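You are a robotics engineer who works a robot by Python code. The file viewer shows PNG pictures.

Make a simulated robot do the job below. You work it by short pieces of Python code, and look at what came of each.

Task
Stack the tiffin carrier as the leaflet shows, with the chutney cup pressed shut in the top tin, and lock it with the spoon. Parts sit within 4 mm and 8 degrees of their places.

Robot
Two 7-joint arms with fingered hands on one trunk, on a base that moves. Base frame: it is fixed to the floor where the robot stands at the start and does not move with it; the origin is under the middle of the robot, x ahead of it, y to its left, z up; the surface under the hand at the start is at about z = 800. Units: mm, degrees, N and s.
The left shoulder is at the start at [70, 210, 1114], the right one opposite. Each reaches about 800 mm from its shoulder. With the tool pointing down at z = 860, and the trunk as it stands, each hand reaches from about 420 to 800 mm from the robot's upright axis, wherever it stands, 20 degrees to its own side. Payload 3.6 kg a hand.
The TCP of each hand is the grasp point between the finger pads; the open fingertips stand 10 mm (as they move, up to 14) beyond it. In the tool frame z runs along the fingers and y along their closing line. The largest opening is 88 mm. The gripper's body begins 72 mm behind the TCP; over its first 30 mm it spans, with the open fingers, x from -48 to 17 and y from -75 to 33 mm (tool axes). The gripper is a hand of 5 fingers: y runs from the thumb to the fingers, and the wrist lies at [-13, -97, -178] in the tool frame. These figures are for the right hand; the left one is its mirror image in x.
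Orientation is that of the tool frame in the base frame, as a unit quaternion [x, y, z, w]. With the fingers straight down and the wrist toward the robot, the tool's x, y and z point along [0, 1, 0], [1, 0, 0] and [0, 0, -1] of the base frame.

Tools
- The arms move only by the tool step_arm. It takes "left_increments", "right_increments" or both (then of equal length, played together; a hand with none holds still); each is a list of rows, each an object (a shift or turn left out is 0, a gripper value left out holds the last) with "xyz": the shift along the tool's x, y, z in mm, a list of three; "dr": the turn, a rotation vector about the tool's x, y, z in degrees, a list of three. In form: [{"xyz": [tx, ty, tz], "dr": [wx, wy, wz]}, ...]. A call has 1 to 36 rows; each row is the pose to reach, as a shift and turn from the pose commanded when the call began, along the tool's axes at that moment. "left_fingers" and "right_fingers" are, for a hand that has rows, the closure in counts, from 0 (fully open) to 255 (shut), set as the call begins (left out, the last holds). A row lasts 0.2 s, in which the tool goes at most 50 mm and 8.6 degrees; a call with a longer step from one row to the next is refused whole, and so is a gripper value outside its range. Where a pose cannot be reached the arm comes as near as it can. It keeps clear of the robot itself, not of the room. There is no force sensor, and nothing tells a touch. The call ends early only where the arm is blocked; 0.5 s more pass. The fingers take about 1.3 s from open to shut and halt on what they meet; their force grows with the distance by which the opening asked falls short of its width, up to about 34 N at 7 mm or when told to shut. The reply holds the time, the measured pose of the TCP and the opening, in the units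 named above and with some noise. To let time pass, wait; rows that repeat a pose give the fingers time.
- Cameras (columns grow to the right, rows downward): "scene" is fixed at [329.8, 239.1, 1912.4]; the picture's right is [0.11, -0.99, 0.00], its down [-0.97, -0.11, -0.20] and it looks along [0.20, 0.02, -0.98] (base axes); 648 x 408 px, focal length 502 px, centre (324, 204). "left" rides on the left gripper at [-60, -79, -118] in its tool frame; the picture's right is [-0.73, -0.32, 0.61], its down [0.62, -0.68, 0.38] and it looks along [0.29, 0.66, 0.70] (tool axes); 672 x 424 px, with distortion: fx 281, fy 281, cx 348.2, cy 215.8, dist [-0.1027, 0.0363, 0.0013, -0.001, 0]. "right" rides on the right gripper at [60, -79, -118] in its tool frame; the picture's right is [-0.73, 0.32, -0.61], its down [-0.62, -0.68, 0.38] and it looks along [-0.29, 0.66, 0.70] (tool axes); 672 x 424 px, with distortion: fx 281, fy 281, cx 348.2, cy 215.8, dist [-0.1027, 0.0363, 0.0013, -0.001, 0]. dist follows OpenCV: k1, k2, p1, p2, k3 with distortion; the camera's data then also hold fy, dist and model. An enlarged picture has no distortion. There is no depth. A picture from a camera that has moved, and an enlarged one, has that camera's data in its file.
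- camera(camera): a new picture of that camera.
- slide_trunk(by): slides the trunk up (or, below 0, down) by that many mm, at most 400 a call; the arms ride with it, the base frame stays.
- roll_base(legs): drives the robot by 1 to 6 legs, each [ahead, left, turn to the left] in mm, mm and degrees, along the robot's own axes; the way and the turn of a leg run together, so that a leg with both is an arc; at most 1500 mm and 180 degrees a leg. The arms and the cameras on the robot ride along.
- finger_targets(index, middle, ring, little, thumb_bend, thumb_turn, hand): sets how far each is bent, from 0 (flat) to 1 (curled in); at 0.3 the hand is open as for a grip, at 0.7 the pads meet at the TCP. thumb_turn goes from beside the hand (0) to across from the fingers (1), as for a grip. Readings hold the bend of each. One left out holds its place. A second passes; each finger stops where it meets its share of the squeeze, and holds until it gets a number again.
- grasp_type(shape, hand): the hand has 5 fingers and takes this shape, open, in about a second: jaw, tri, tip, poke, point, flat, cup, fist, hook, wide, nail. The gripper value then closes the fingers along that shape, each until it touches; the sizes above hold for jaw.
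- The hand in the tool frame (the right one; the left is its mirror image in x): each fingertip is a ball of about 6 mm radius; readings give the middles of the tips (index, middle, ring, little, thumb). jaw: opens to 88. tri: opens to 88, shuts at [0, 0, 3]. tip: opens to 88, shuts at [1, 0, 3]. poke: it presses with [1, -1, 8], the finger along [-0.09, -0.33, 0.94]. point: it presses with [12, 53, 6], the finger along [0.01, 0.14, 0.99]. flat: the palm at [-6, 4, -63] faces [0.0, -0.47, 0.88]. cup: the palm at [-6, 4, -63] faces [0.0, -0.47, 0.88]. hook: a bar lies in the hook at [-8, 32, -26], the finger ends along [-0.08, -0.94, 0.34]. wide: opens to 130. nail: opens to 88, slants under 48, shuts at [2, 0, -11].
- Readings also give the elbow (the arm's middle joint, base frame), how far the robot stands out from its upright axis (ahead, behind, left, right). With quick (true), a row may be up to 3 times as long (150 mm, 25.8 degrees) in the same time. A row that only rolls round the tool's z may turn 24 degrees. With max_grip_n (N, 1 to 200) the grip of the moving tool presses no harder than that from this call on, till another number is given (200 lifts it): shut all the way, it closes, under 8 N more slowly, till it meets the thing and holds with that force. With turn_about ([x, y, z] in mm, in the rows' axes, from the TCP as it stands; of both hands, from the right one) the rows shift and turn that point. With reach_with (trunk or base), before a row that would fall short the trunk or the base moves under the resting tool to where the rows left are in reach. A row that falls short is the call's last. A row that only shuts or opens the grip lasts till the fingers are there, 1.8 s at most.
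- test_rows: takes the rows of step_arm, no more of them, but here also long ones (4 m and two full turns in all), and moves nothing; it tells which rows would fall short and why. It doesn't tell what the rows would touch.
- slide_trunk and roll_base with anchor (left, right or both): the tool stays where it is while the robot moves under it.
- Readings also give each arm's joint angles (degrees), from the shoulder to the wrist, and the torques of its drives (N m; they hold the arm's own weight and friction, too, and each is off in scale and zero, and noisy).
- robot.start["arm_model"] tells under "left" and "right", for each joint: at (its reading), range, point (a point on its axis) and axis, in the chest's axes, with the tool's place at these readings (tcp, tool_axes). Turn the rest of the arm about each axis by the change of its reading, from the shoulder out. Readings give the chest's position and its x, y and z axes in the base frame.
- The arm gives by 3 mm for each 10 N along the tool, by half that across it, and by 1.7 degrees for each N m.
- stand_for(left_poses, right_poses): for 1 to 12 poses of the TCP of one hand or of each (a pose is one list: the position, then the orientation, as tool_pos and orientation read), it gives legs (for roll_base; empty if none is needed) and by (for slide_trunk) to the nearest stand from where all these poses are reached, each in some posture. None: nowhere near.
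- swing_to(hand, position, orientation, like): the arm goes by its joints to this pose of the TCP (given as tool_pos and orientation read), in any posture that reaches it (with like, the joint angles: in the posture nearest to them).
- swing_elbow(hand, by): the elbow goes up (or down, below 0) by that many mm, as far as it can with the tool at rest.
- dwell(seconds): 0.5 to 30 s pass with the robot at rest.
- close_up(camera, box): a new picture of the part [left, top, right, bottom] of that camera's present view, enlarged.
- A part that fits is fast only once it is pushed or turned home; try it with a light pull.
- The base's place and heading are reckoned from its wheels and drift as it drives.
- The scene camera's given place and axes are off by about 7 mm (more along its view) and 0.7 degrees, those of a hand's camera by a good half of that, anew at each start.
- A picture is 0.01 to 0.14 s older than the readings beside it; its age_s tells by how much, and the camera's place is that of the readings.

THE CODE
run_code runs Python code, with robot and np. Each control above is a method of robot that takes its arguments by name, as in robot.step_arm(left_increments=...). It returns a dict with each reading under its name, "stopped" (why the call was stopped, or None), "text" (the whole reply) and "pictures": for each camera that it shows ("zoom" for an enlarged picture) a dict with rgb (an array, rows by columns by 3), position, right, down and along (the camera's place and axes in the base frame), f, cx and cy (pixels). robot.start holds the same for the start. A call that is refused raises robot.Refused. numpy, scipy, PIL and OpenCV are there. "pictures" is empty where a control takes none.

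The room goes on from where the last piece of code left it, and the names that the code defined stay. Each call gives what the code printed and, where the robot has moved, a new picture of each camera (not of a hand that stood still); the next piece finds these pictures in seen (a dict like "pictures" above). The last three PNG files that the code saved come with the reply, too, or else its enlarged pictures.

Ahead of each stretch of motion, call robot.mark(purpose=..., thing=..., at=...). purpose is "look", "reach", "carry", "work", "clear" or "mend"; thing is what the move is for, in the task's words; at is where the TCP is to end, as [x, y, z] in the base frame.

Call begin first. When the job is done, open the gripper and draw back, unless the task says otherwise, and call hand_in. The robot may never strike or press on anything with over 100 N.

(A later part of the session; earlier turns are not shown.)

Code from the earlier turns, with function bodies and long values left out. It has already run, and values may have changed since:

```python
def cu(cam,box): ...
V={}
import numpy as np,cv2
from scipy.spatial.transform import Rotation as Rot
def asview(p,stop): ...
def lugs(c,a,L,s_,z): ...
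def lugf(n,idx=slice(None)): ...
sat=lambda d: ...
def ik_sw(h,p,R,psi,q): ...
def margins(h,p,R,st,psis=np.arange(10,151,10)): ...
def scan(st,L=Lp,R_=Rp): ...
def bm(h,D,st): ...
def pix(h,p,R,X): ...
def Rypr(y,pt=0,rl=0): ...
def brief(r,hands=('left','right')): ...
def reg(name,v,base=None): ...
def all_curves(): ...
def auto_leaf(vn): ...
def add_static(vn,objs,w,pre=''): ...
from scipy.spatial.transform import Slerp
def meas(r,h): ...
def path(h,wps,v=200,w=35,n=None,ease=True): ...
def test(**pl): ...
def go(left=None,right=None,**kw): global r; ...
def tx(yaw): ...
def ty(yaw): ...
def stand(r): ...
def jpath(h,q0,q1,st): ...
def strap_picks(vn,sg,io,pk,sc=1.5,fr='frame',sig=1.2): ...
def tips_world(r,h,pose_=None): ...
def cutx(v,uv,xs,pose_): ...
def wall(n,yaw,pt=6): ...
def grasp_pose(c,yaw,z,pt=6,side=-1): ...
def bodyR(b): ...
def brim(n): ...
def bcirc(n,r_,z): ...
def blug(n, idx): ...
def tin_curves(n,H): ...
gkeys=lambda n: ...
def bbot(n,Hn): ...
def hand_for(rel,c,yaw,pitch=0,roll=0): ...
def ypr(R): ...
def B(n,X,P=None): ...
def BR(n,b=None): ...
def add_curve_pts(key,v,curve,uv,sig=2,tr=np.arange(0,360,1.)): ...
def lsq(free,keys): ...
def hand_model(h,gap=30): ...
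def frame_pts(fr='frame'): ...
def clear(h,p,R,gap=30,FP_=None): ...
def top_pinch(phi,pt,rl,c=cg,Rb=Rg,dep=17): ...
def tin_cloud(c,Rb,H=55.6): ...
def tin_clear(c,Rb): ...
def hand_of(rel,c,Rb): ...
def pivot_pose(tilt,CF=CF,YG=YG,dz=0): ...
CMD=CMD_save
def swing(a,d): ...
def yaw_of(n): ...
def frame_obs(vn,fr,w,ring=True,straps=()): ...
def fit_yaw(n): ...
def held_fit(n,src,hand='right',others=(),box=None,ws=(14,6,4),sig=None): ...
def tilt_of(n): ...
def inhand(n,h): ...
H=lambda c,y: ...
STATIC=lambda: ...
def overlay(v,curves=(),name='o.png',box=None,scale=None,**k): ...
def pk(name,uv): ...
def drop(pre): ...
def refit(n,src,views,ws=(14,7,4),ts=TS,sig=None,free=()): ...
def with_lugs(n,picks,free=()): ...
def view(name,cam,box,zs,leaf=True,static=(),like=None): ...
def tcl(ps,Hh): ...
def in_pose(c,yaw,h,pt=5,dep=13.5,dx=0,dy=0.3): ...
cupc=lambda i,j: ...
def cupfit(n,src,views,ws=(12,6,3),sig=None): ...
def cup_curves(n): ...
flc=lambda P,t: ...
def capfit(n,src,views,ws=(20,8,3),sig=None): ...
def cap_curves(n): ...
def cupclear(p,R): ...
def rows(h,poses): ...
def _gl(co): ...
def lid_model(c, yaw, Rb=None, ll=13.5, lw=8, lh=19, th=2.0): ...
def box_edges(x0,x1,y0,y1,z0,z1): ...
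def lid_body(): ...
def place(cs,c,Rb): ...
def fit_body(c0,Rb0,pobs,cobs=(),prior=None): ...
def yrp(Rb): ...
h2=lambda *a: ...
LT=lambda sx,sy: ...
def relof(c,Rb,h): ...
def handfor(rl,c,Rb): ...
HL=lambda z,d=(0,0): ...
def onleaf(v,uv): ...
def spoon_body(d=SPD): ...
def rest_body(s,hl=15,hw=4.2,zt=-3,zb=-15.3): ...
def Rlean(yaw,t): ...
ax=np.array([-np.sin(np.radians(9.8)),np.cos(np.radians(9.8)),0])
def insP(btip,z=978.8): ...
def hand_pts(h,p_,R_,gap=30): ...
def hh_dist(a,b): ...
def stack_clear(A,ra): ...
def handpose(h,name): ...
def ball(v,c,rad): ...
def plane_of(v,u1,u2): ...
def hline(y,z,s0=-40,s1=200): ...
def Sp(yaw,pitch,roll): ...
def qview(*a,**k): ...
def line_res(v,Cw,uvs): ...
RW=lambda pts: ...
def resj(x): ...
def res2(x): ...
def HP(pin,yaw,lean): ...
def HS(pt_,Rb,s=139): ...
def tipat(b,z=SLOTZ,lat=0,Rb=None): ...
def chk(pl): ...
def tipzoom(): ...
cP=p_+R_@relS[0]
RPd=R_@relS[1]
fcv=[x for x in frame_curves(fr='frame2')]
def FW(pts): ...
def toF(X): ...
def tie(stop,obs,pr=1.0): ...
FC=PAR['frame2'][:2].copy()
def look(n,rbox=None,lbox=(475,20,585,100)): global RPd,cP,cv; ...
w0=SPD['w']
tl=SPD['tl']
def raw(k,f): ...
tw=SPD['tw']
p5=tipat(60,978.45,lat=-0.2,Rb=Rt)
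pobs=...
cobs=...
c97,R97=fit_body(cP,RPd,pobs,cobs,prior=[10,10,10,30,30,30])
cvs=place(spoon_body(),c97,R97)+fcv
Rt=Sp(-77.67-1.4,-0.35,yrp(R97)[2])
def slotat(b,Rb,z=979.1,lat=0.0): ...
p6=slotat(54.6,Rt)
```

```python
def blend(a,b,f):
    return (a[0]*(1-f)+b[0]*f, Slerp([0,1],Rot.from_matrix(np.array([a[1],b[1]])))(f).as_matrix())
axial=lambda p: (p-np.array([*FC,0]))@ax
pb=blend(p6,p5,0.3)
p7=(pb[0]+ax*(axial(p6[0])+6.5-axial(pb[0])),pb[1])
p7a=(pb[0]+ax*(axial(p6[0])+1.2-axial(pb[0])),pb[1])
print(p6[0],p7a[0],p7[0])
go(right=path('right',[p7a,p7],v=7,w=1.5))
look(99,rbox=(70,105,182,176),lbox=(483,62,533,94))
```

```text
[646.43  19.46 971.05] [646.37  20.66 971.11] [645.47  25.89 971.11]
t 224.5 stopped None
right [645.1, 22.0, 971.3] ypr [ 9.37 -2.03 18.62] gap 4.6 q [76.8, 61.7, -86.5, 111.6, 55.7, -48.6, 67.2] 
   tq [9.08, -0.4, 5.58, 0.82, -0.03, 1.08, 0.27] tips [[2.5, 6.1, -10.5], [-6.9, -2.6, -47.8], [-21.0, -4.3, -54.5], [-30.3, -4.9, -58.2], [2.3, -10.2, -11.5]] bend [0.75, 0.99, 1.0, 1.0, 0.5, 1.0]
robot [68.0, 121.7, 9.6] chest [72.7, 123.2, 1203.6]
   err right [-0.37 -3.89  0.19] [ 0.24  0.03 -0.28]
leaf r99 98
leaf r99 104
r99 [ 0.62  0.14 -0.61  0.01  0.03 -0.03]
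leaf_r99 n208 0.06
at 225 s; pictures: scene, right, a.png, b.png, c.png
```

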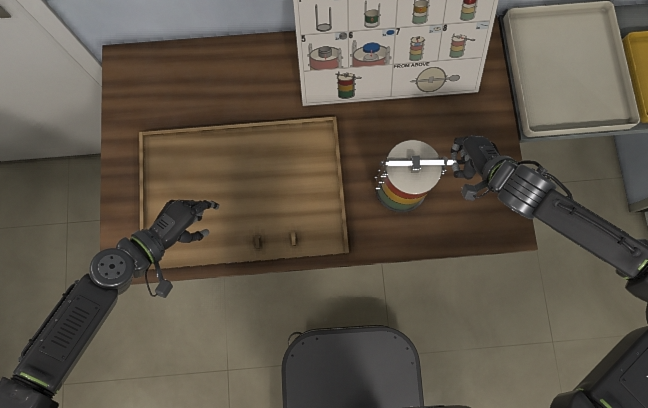

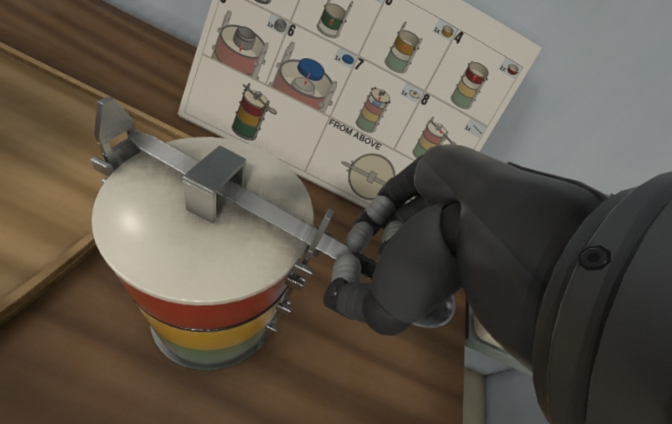

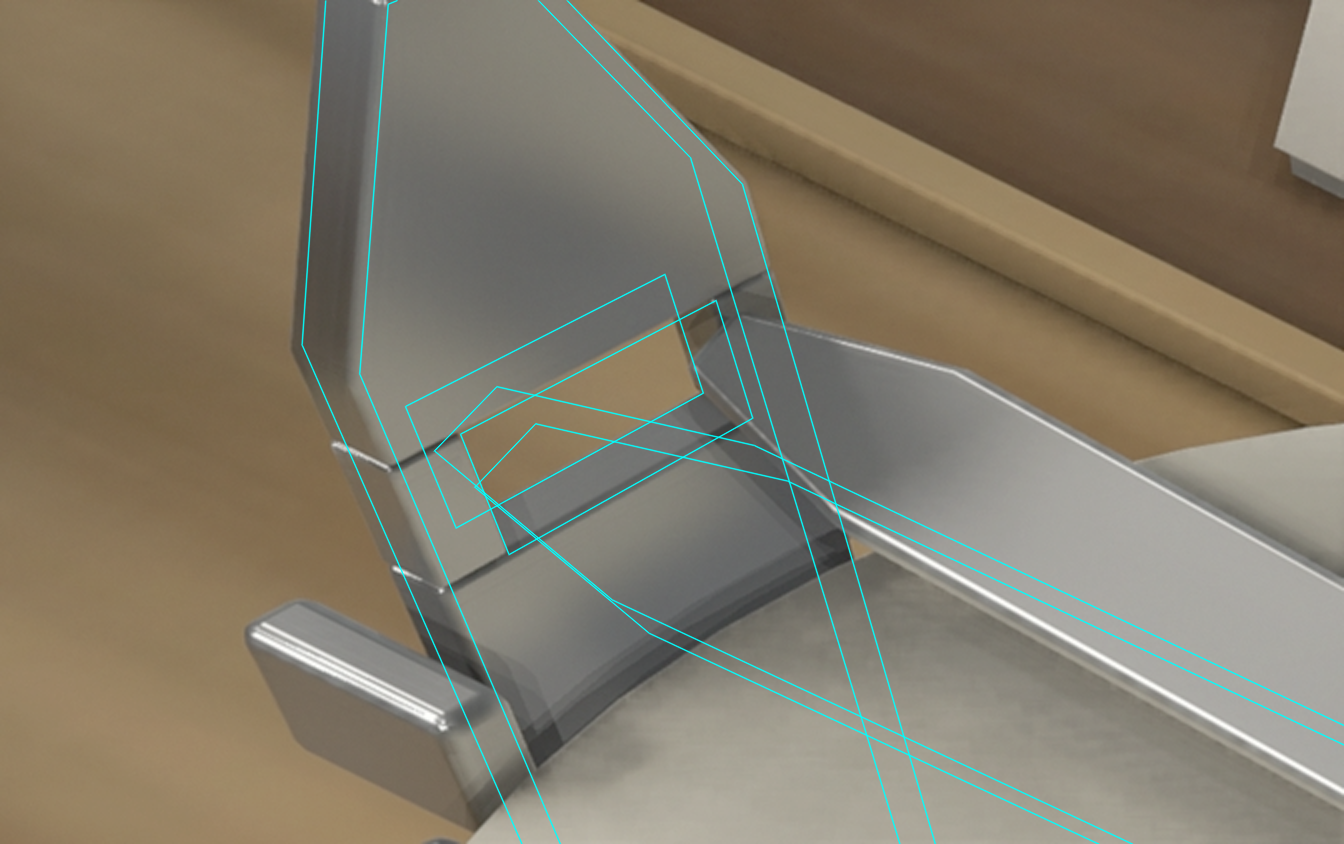

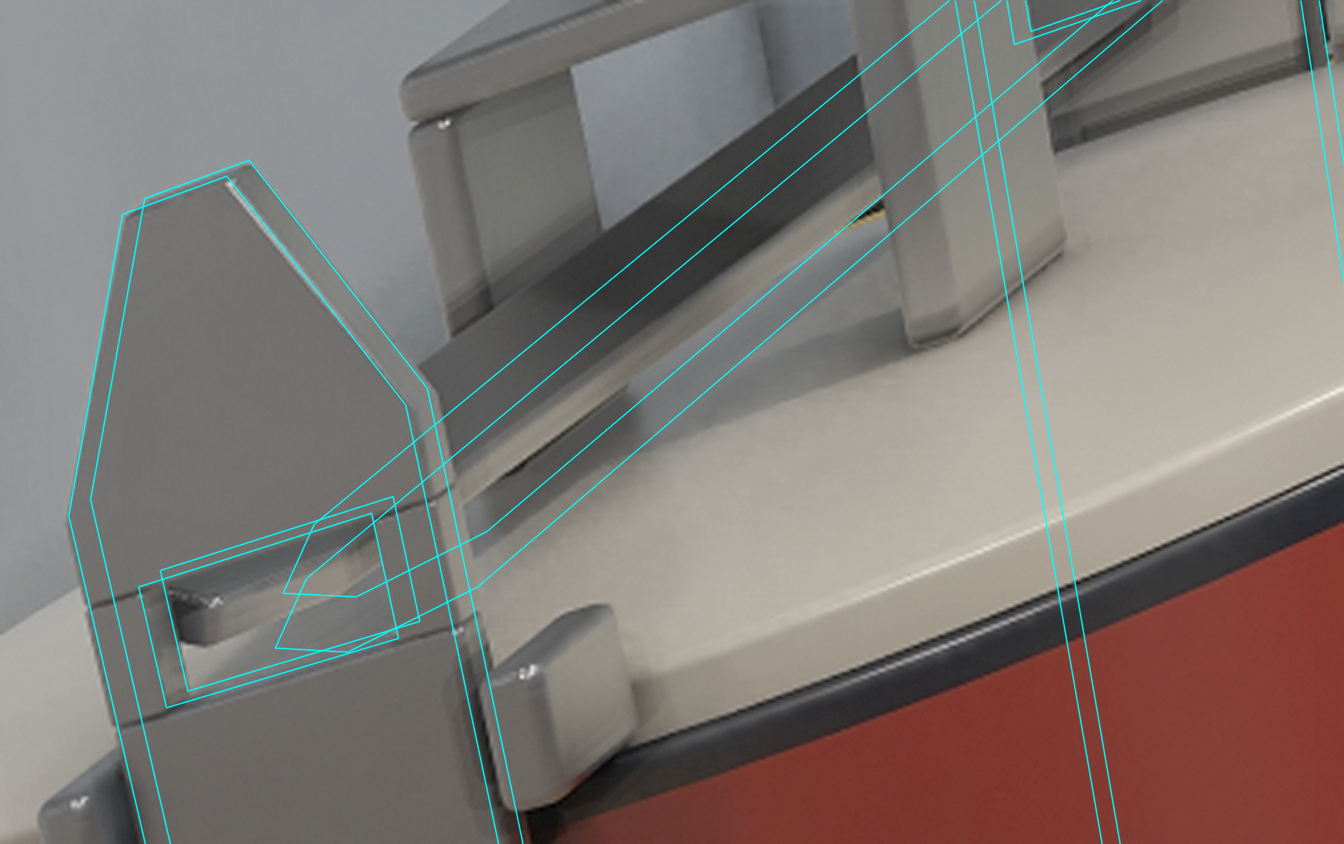

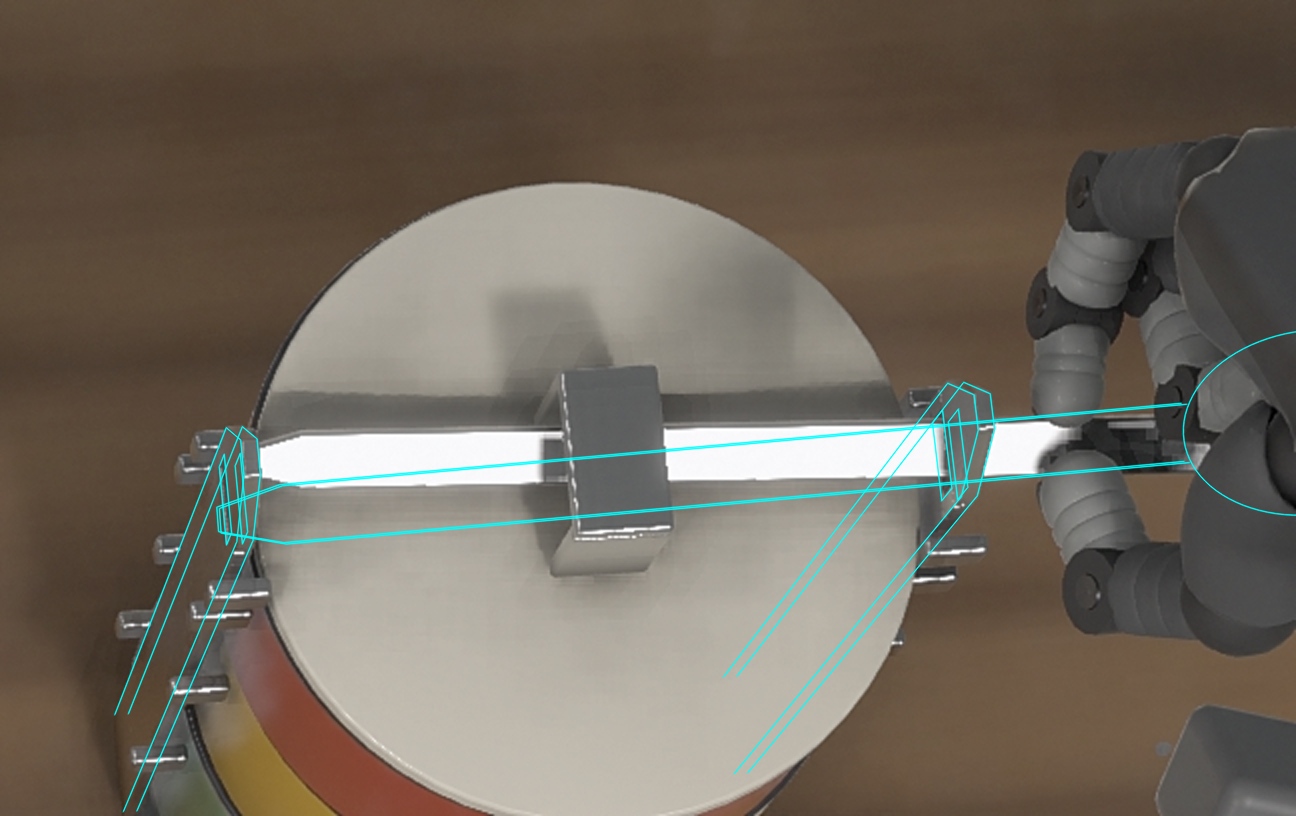

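```python
latv=np.array([ax[1],-ax[0],0])
def adj(base,da=0,dl=0,dz=0,dyaw=0,dpitch=0):
    p_,R_=base; piv=p_+R_@np.array([2.5,-2,-11.0])
    Rr=Rot.from_rotvec(np.radians(dyaw)*np.array([0,0,1.0])+np.radians(dpitch)*latv).as_matrix()
    return (piv+Rr@(p_-piv)+ax*da+latv*dl+np.array([0,0,dz]),Rr@R_)
p8a=adj(p7,da=-3.4,dl=0.3); p8=adj(p7,da=-3.6,dl=1.3,dyaw=0.6)
go(right=path('right',[p8a,p8],v=8,w=2))
look(100,rbox=(70,105,182,176),lbox=(483,62,533,94))
```

```text
t 226.1 stopped None
right [646.7, 20.8, 971.3] ypr [ 9.82 -2.27 18.6 ] gap 4.3 q [76.6, 62.0, -86.5, 111.2, 56.0, -47.7, 66.1] 
   tq [8.64, 3.6, 5.44, -0.2, -0.4, 0.65, 0.19] tips [[3.5, 6.8, -11.9], [-6.9, -2.6, -47.8], [-21.0, -4.3, -54.5], [-30.3, -4.9, -58.2], [2.3, -10.2, -11.5]] bend [0.75, 0.99, 1.0, 1.0, 0.5, 1.0]
robot [68.0, 121.8, 9.6] chest [72.3, 124.3, 1202.4]
   err right [-0.64 -1.78  0.19] [ 0.26 -0.21 -0.43]
leaf r100 99
leaf r100 105
r100 [-0.97 -0.25  0.58  0.07 -0.    0.01]
leaf_r100 n210 0.06
at 226 s; pictures: scene, a.png, b.png, c.png
```

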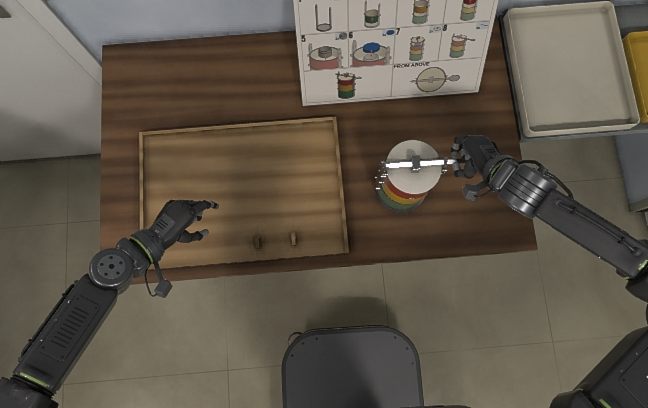

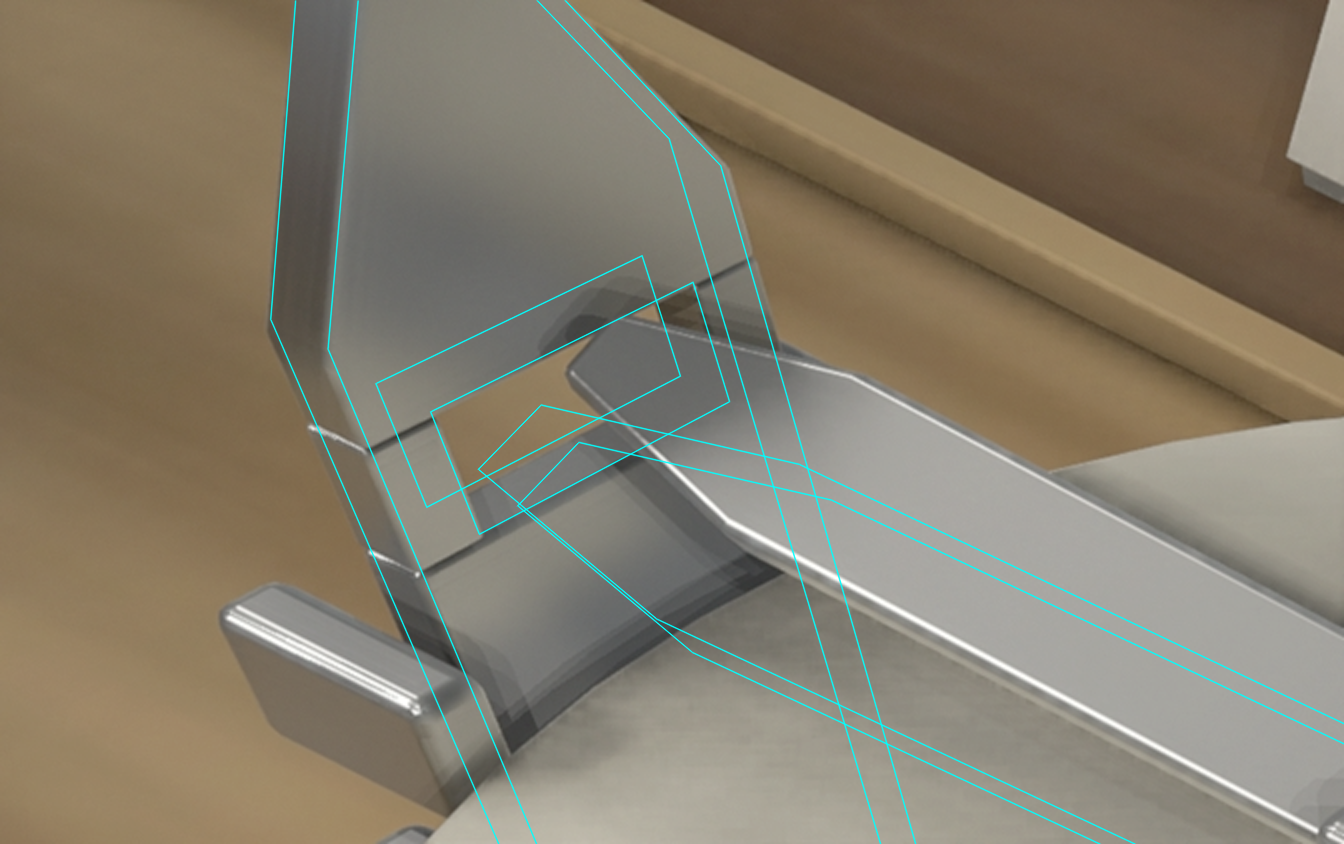

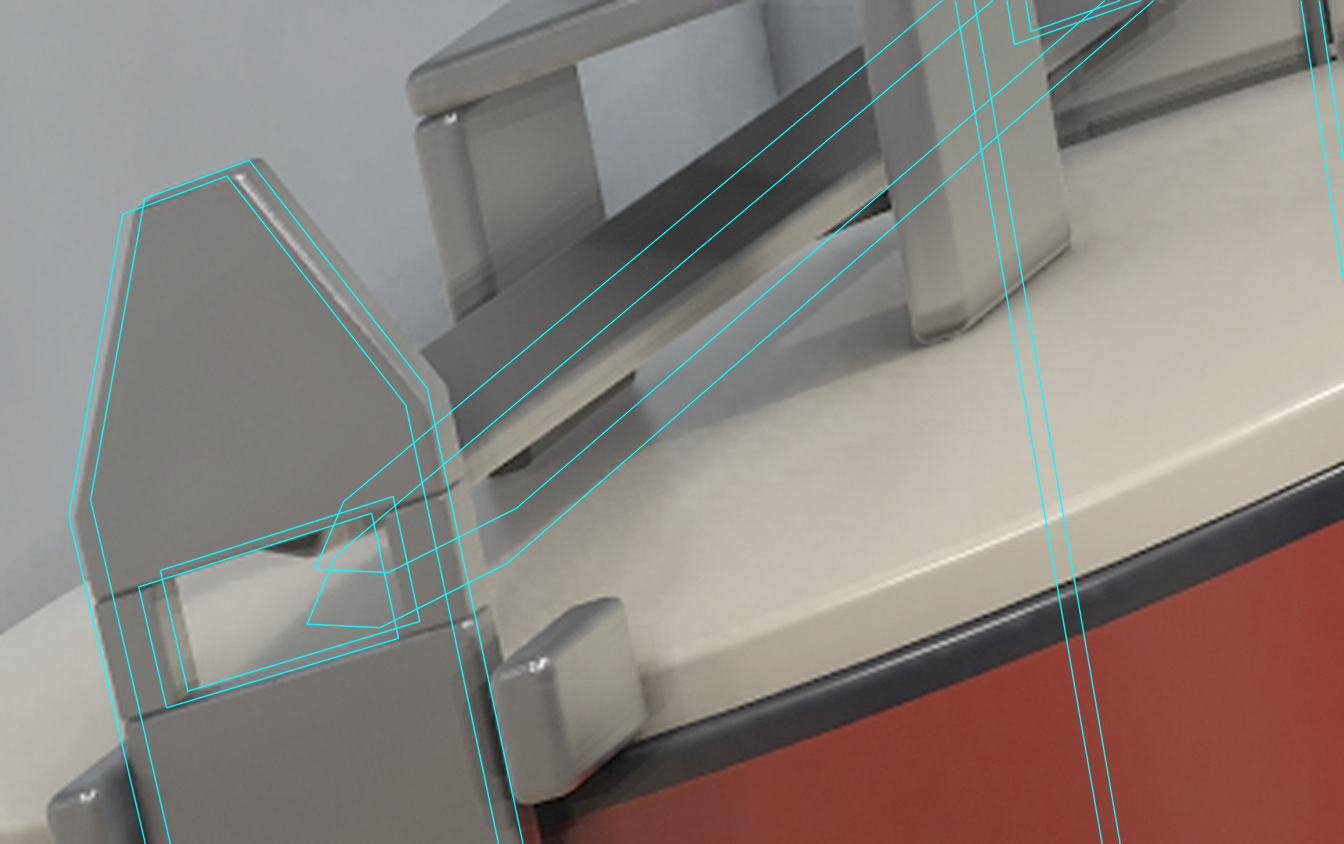

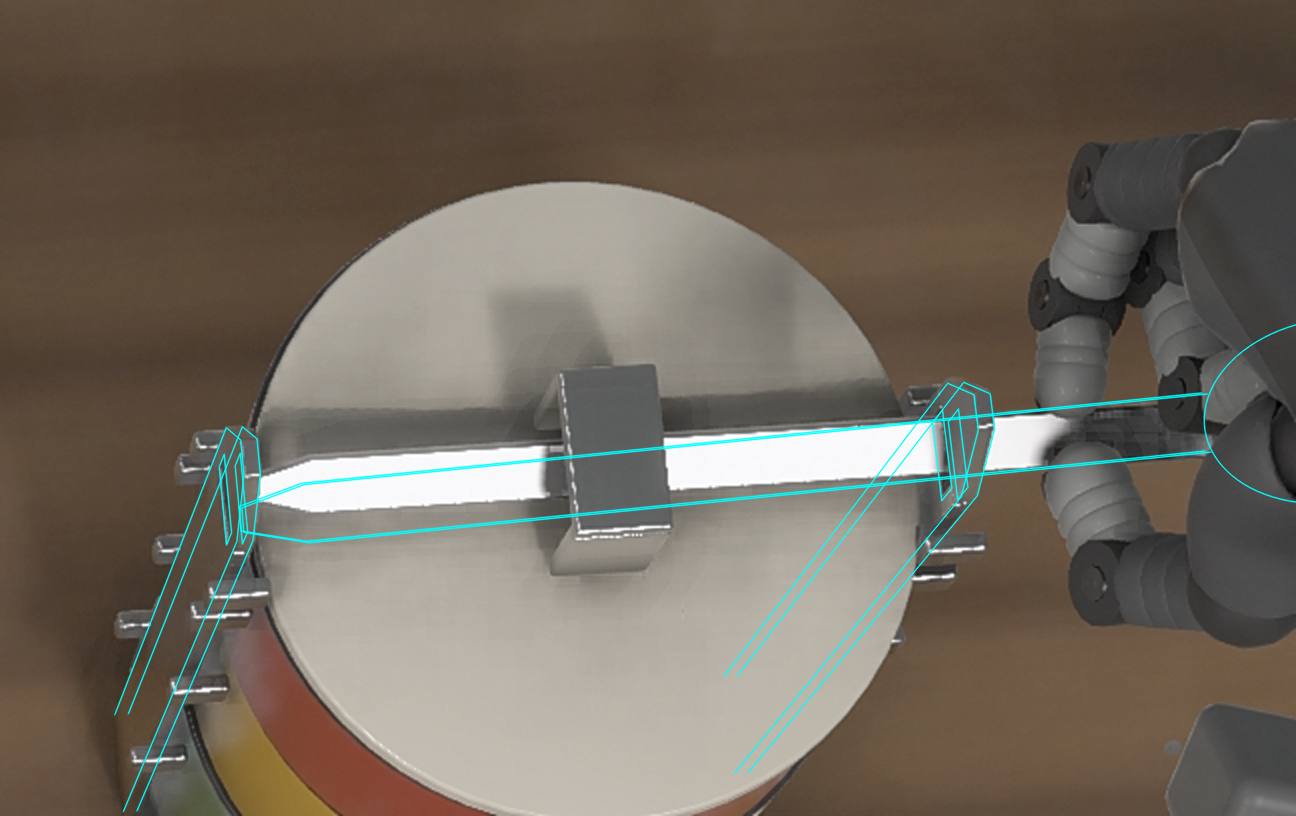

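```python
p9=adj(p8,dz=0.65,dpitch=-1.8)
go(right=path('right',[p9],v=8,w=4))
look(101,rbox=(70,105,182,176),lbox=(483,62,533,94))
```

```text
t 227.5 stopped None
right [646.3, 20.0, 973.9] ypr [10.21 -1.92 16.72] gap 4.2 q [77.3, 61.4, -86.7, 111.2, 55.9, -49.7, 65.4] 
   tq [9.08, 1.69, 5.83, -0.09, -0.38, 0.52, 0.19] tips [[2.6, 5.4, -11.0], [-6.9, -2.6, -47.8], [-21.0, -4.3, -54.5], [-30.3, -4.9, -58.2], [2.3, -10.2, -11.5]] bend [0.75, 0.99, 1.0, 1.0, 0.5, 1.0]
robot [68.0, 121.8, 9.6] chest [72.3, 124.2, 1202.4]
   err right [-1.1  -2.24  2.17] [ 0.13  0.11 -0.11]
leaf r101 99
leaf r101 102
r101 [ 0.55  0.49 -0.54  0.08  0.06 -0.01]
leaf_r101 n204 0.05
at 228 s; pictures: scene, a.png, b.png, c.png
```

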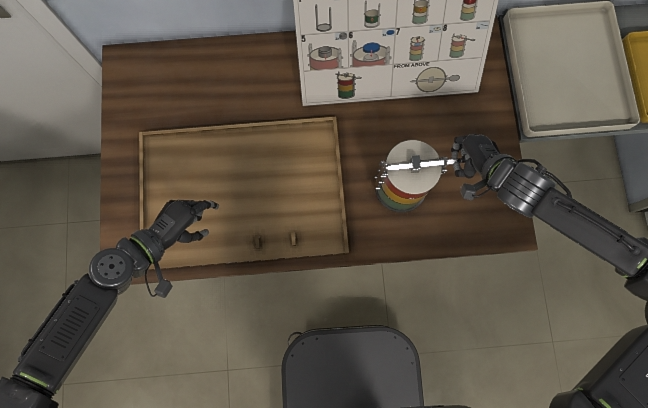

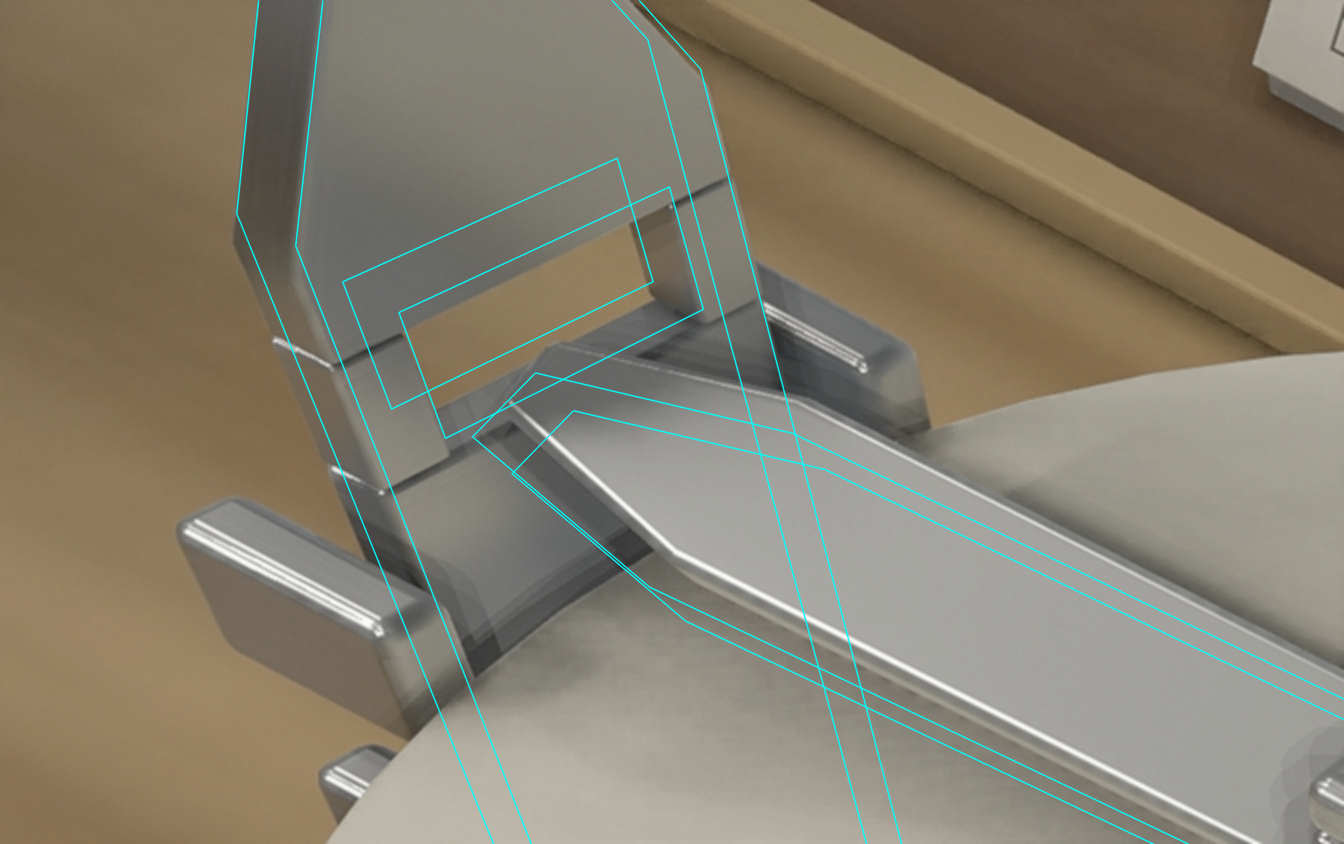

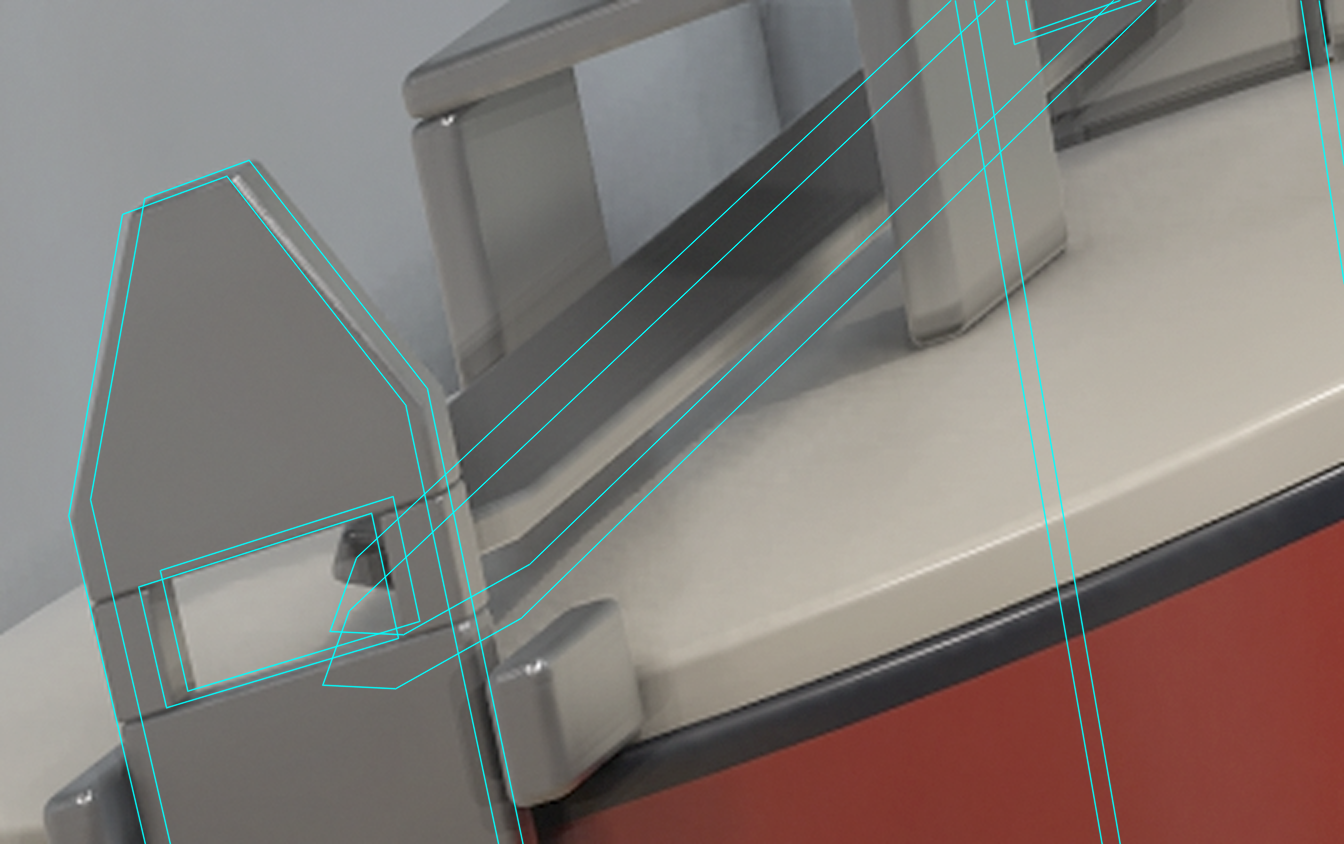

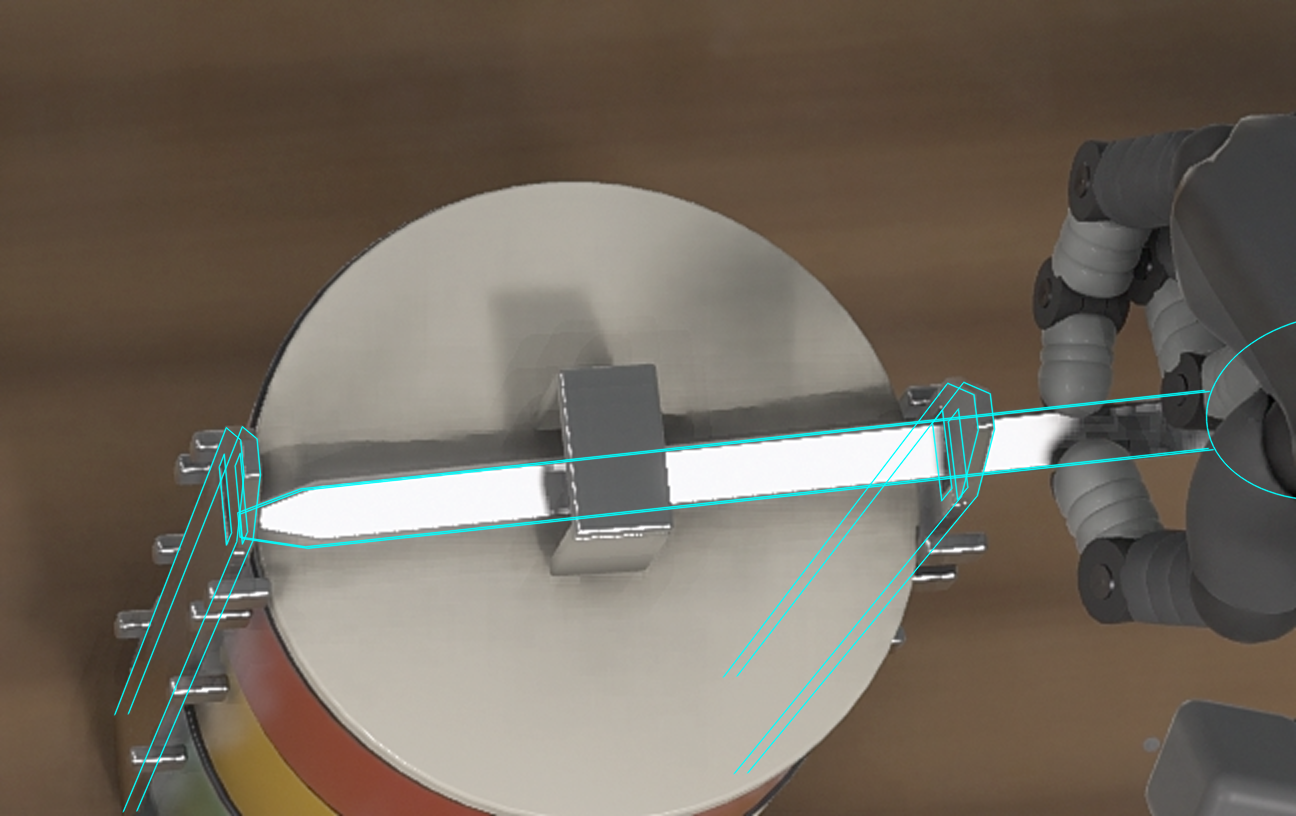

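```python
p10a=adj(p9,da=0.6,dl=-0.45,dyaw=-0.4); p10=adj(p10a,da=7.0)
go(right=path('right',[p10a,p10],v=10,w=1.5))
look(102,rbox=(70,105,182,176),lbox=(483,62,533,94))
```

```text
t 229.4 stopped None
right [645.2, 27.9, 971.8] ypr [ 9.72 -1.92 16.65] gap 4.3 q [77.1, 60.3, -86.4, 111.6, 54.5, -50.9, 67.4] 
   tq [8.1, -0.06, 5.56, 0.57, -0.17, 1.18, 0.26] tips [[2.6, 6.8, -10.7], [-6.9, -2.6, -47.8], [-21.0, -4.3, -54.5], [-30.3, -4.9, -58.2], [1.2, -9.9, -11.9]] bend [0.75, 0.99, 1.0, 1.0, 0.5, 1.0]
robot [68.0, 121.7, 9.6] chest [72.6, 122.6, 1203.6]
   err right [-0.48 -1.73  0.07] [ 0.06  0.1  -0.2 ]
leaf r102 100
leaf r102 102
r102 [-0.22 -0.4  -0.09  0.07  0.04 -0.08]
leaf_r102 n204 0.05
at 229 s; pictures: scene, right, a.png, b.png, c.png
```

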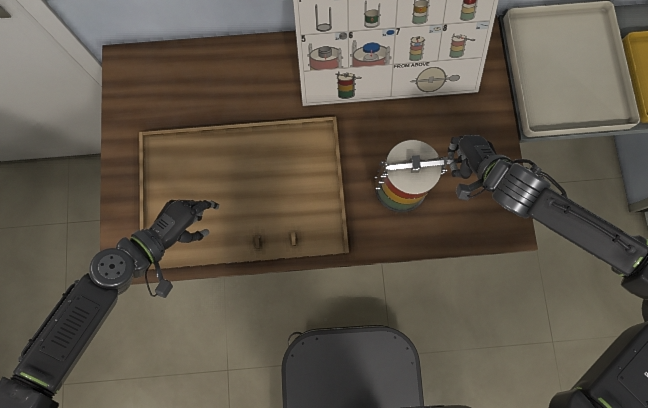

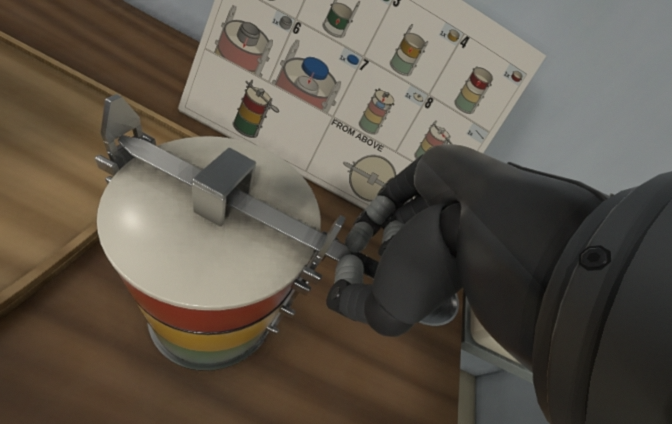

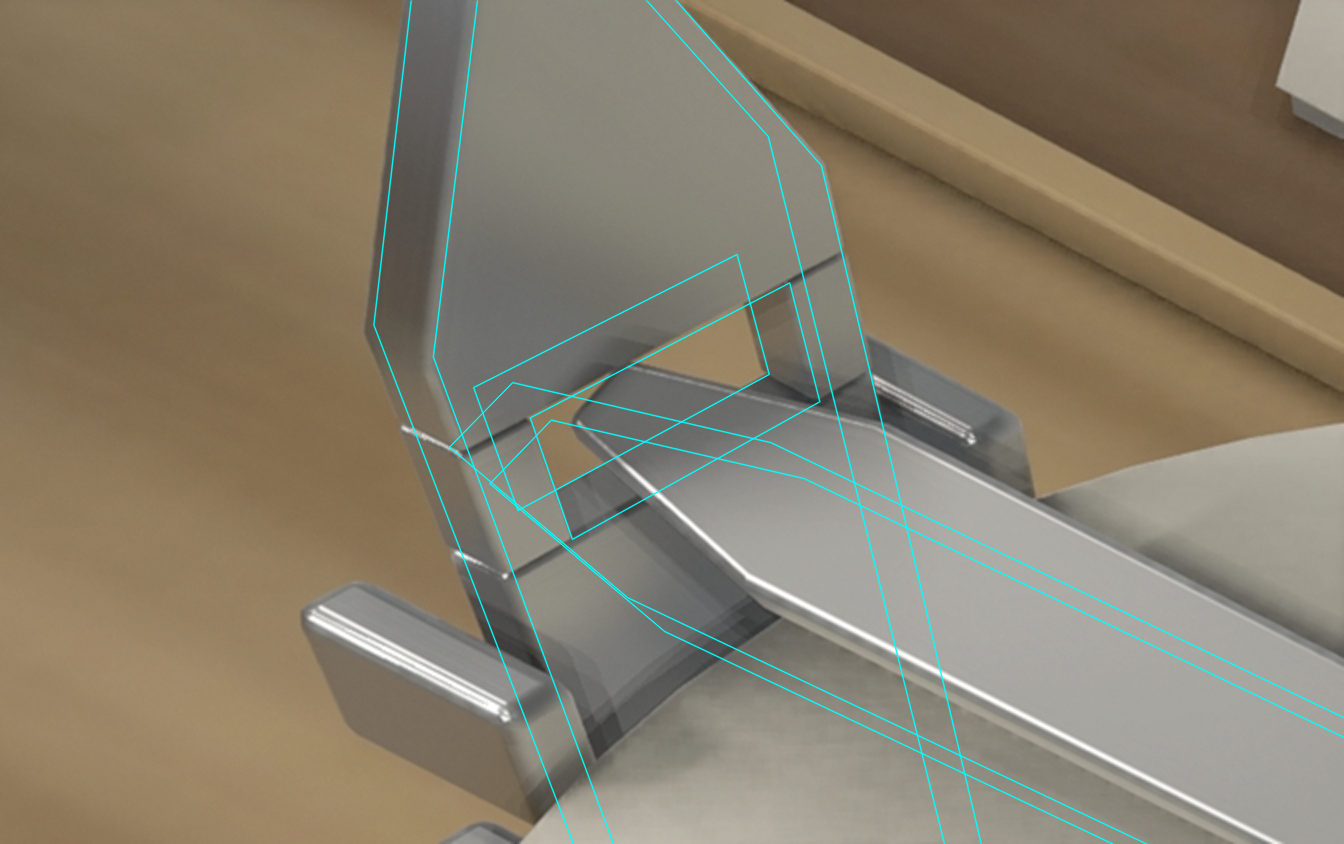

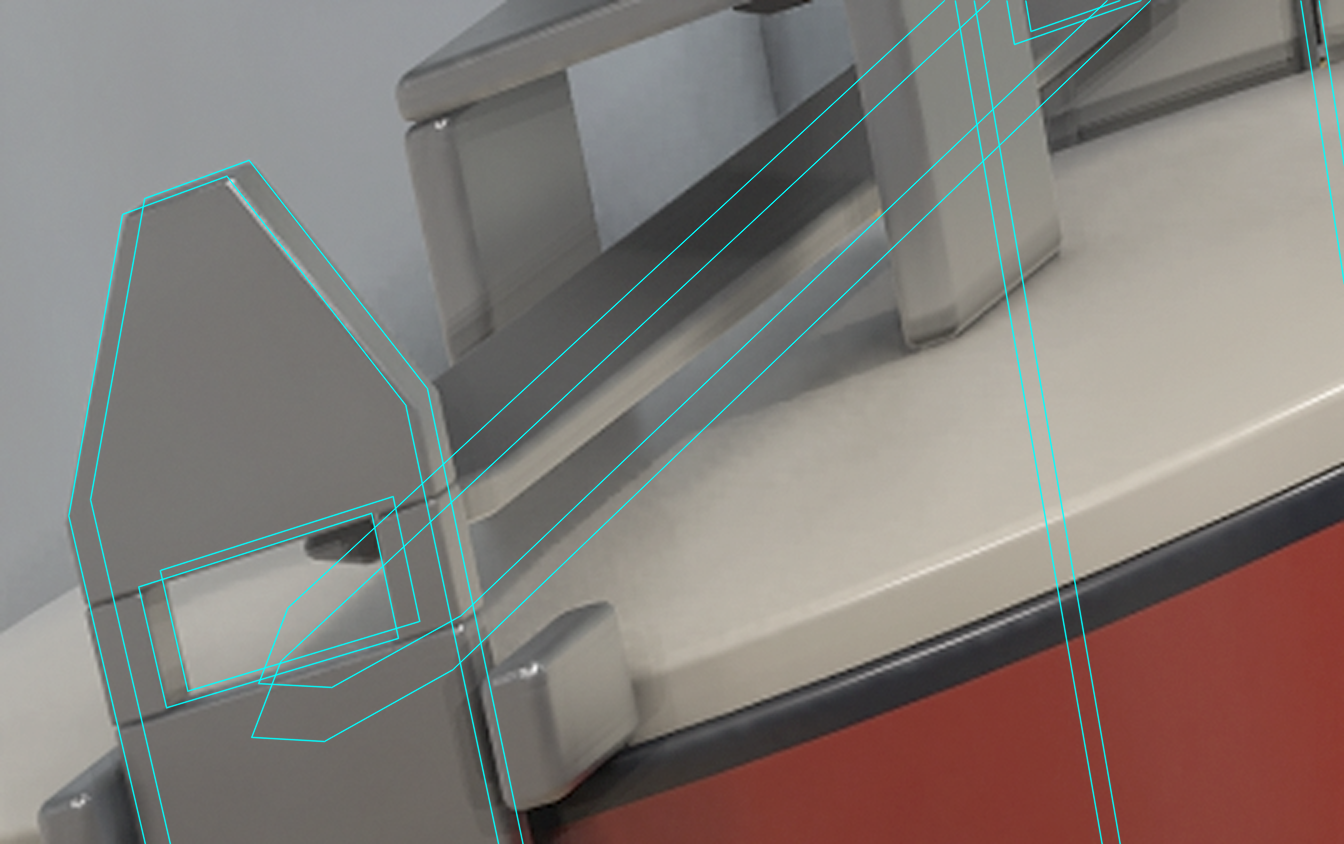

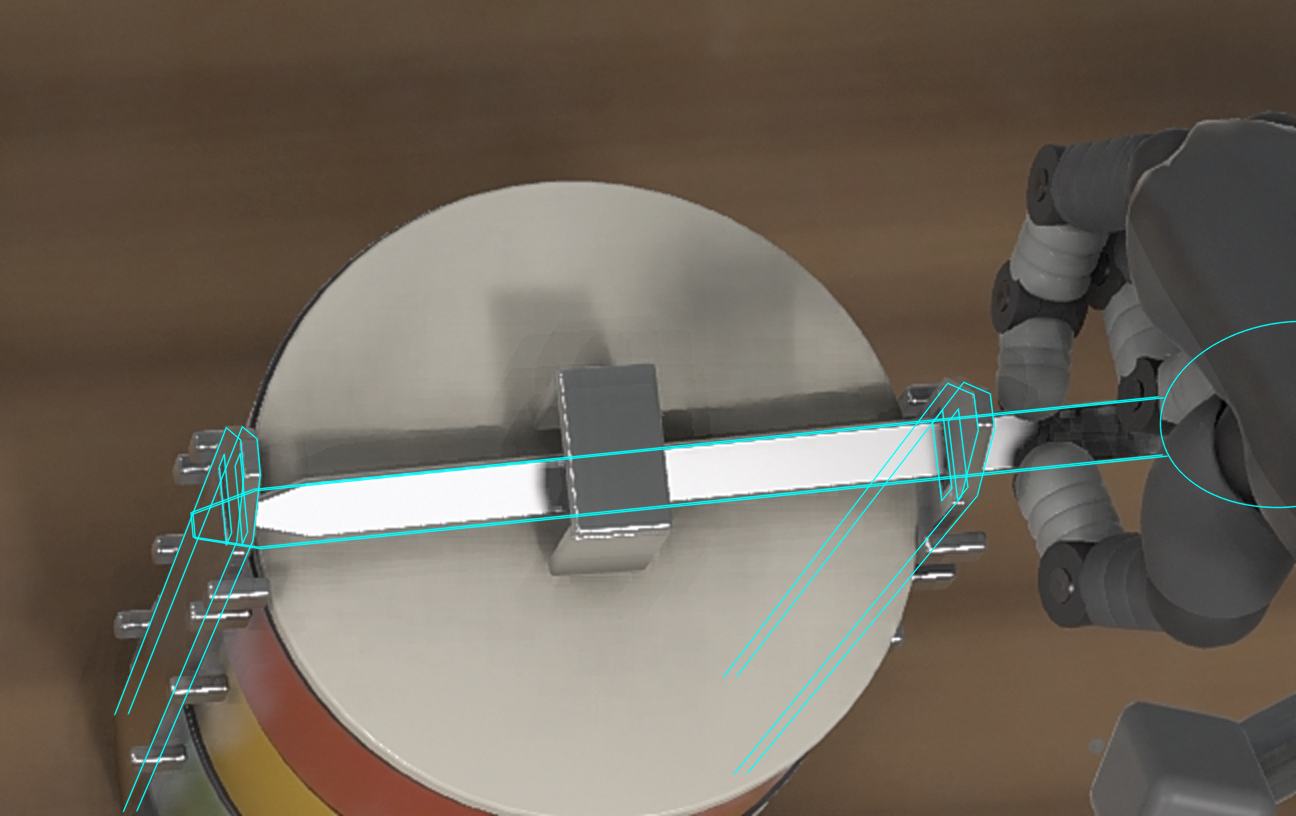

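```python
V['r102b']=asview(cu('right',[280,190,400,266]),'r102')
V['l102b']=asview(cu('left',[505,25,575,69]),'l91')
raw('r102a','a.png'); raw('r102b','b.png'); raw('l102b','c.png')
```

```text
at 229 s; pictures: a.png, b.png, c.png
```

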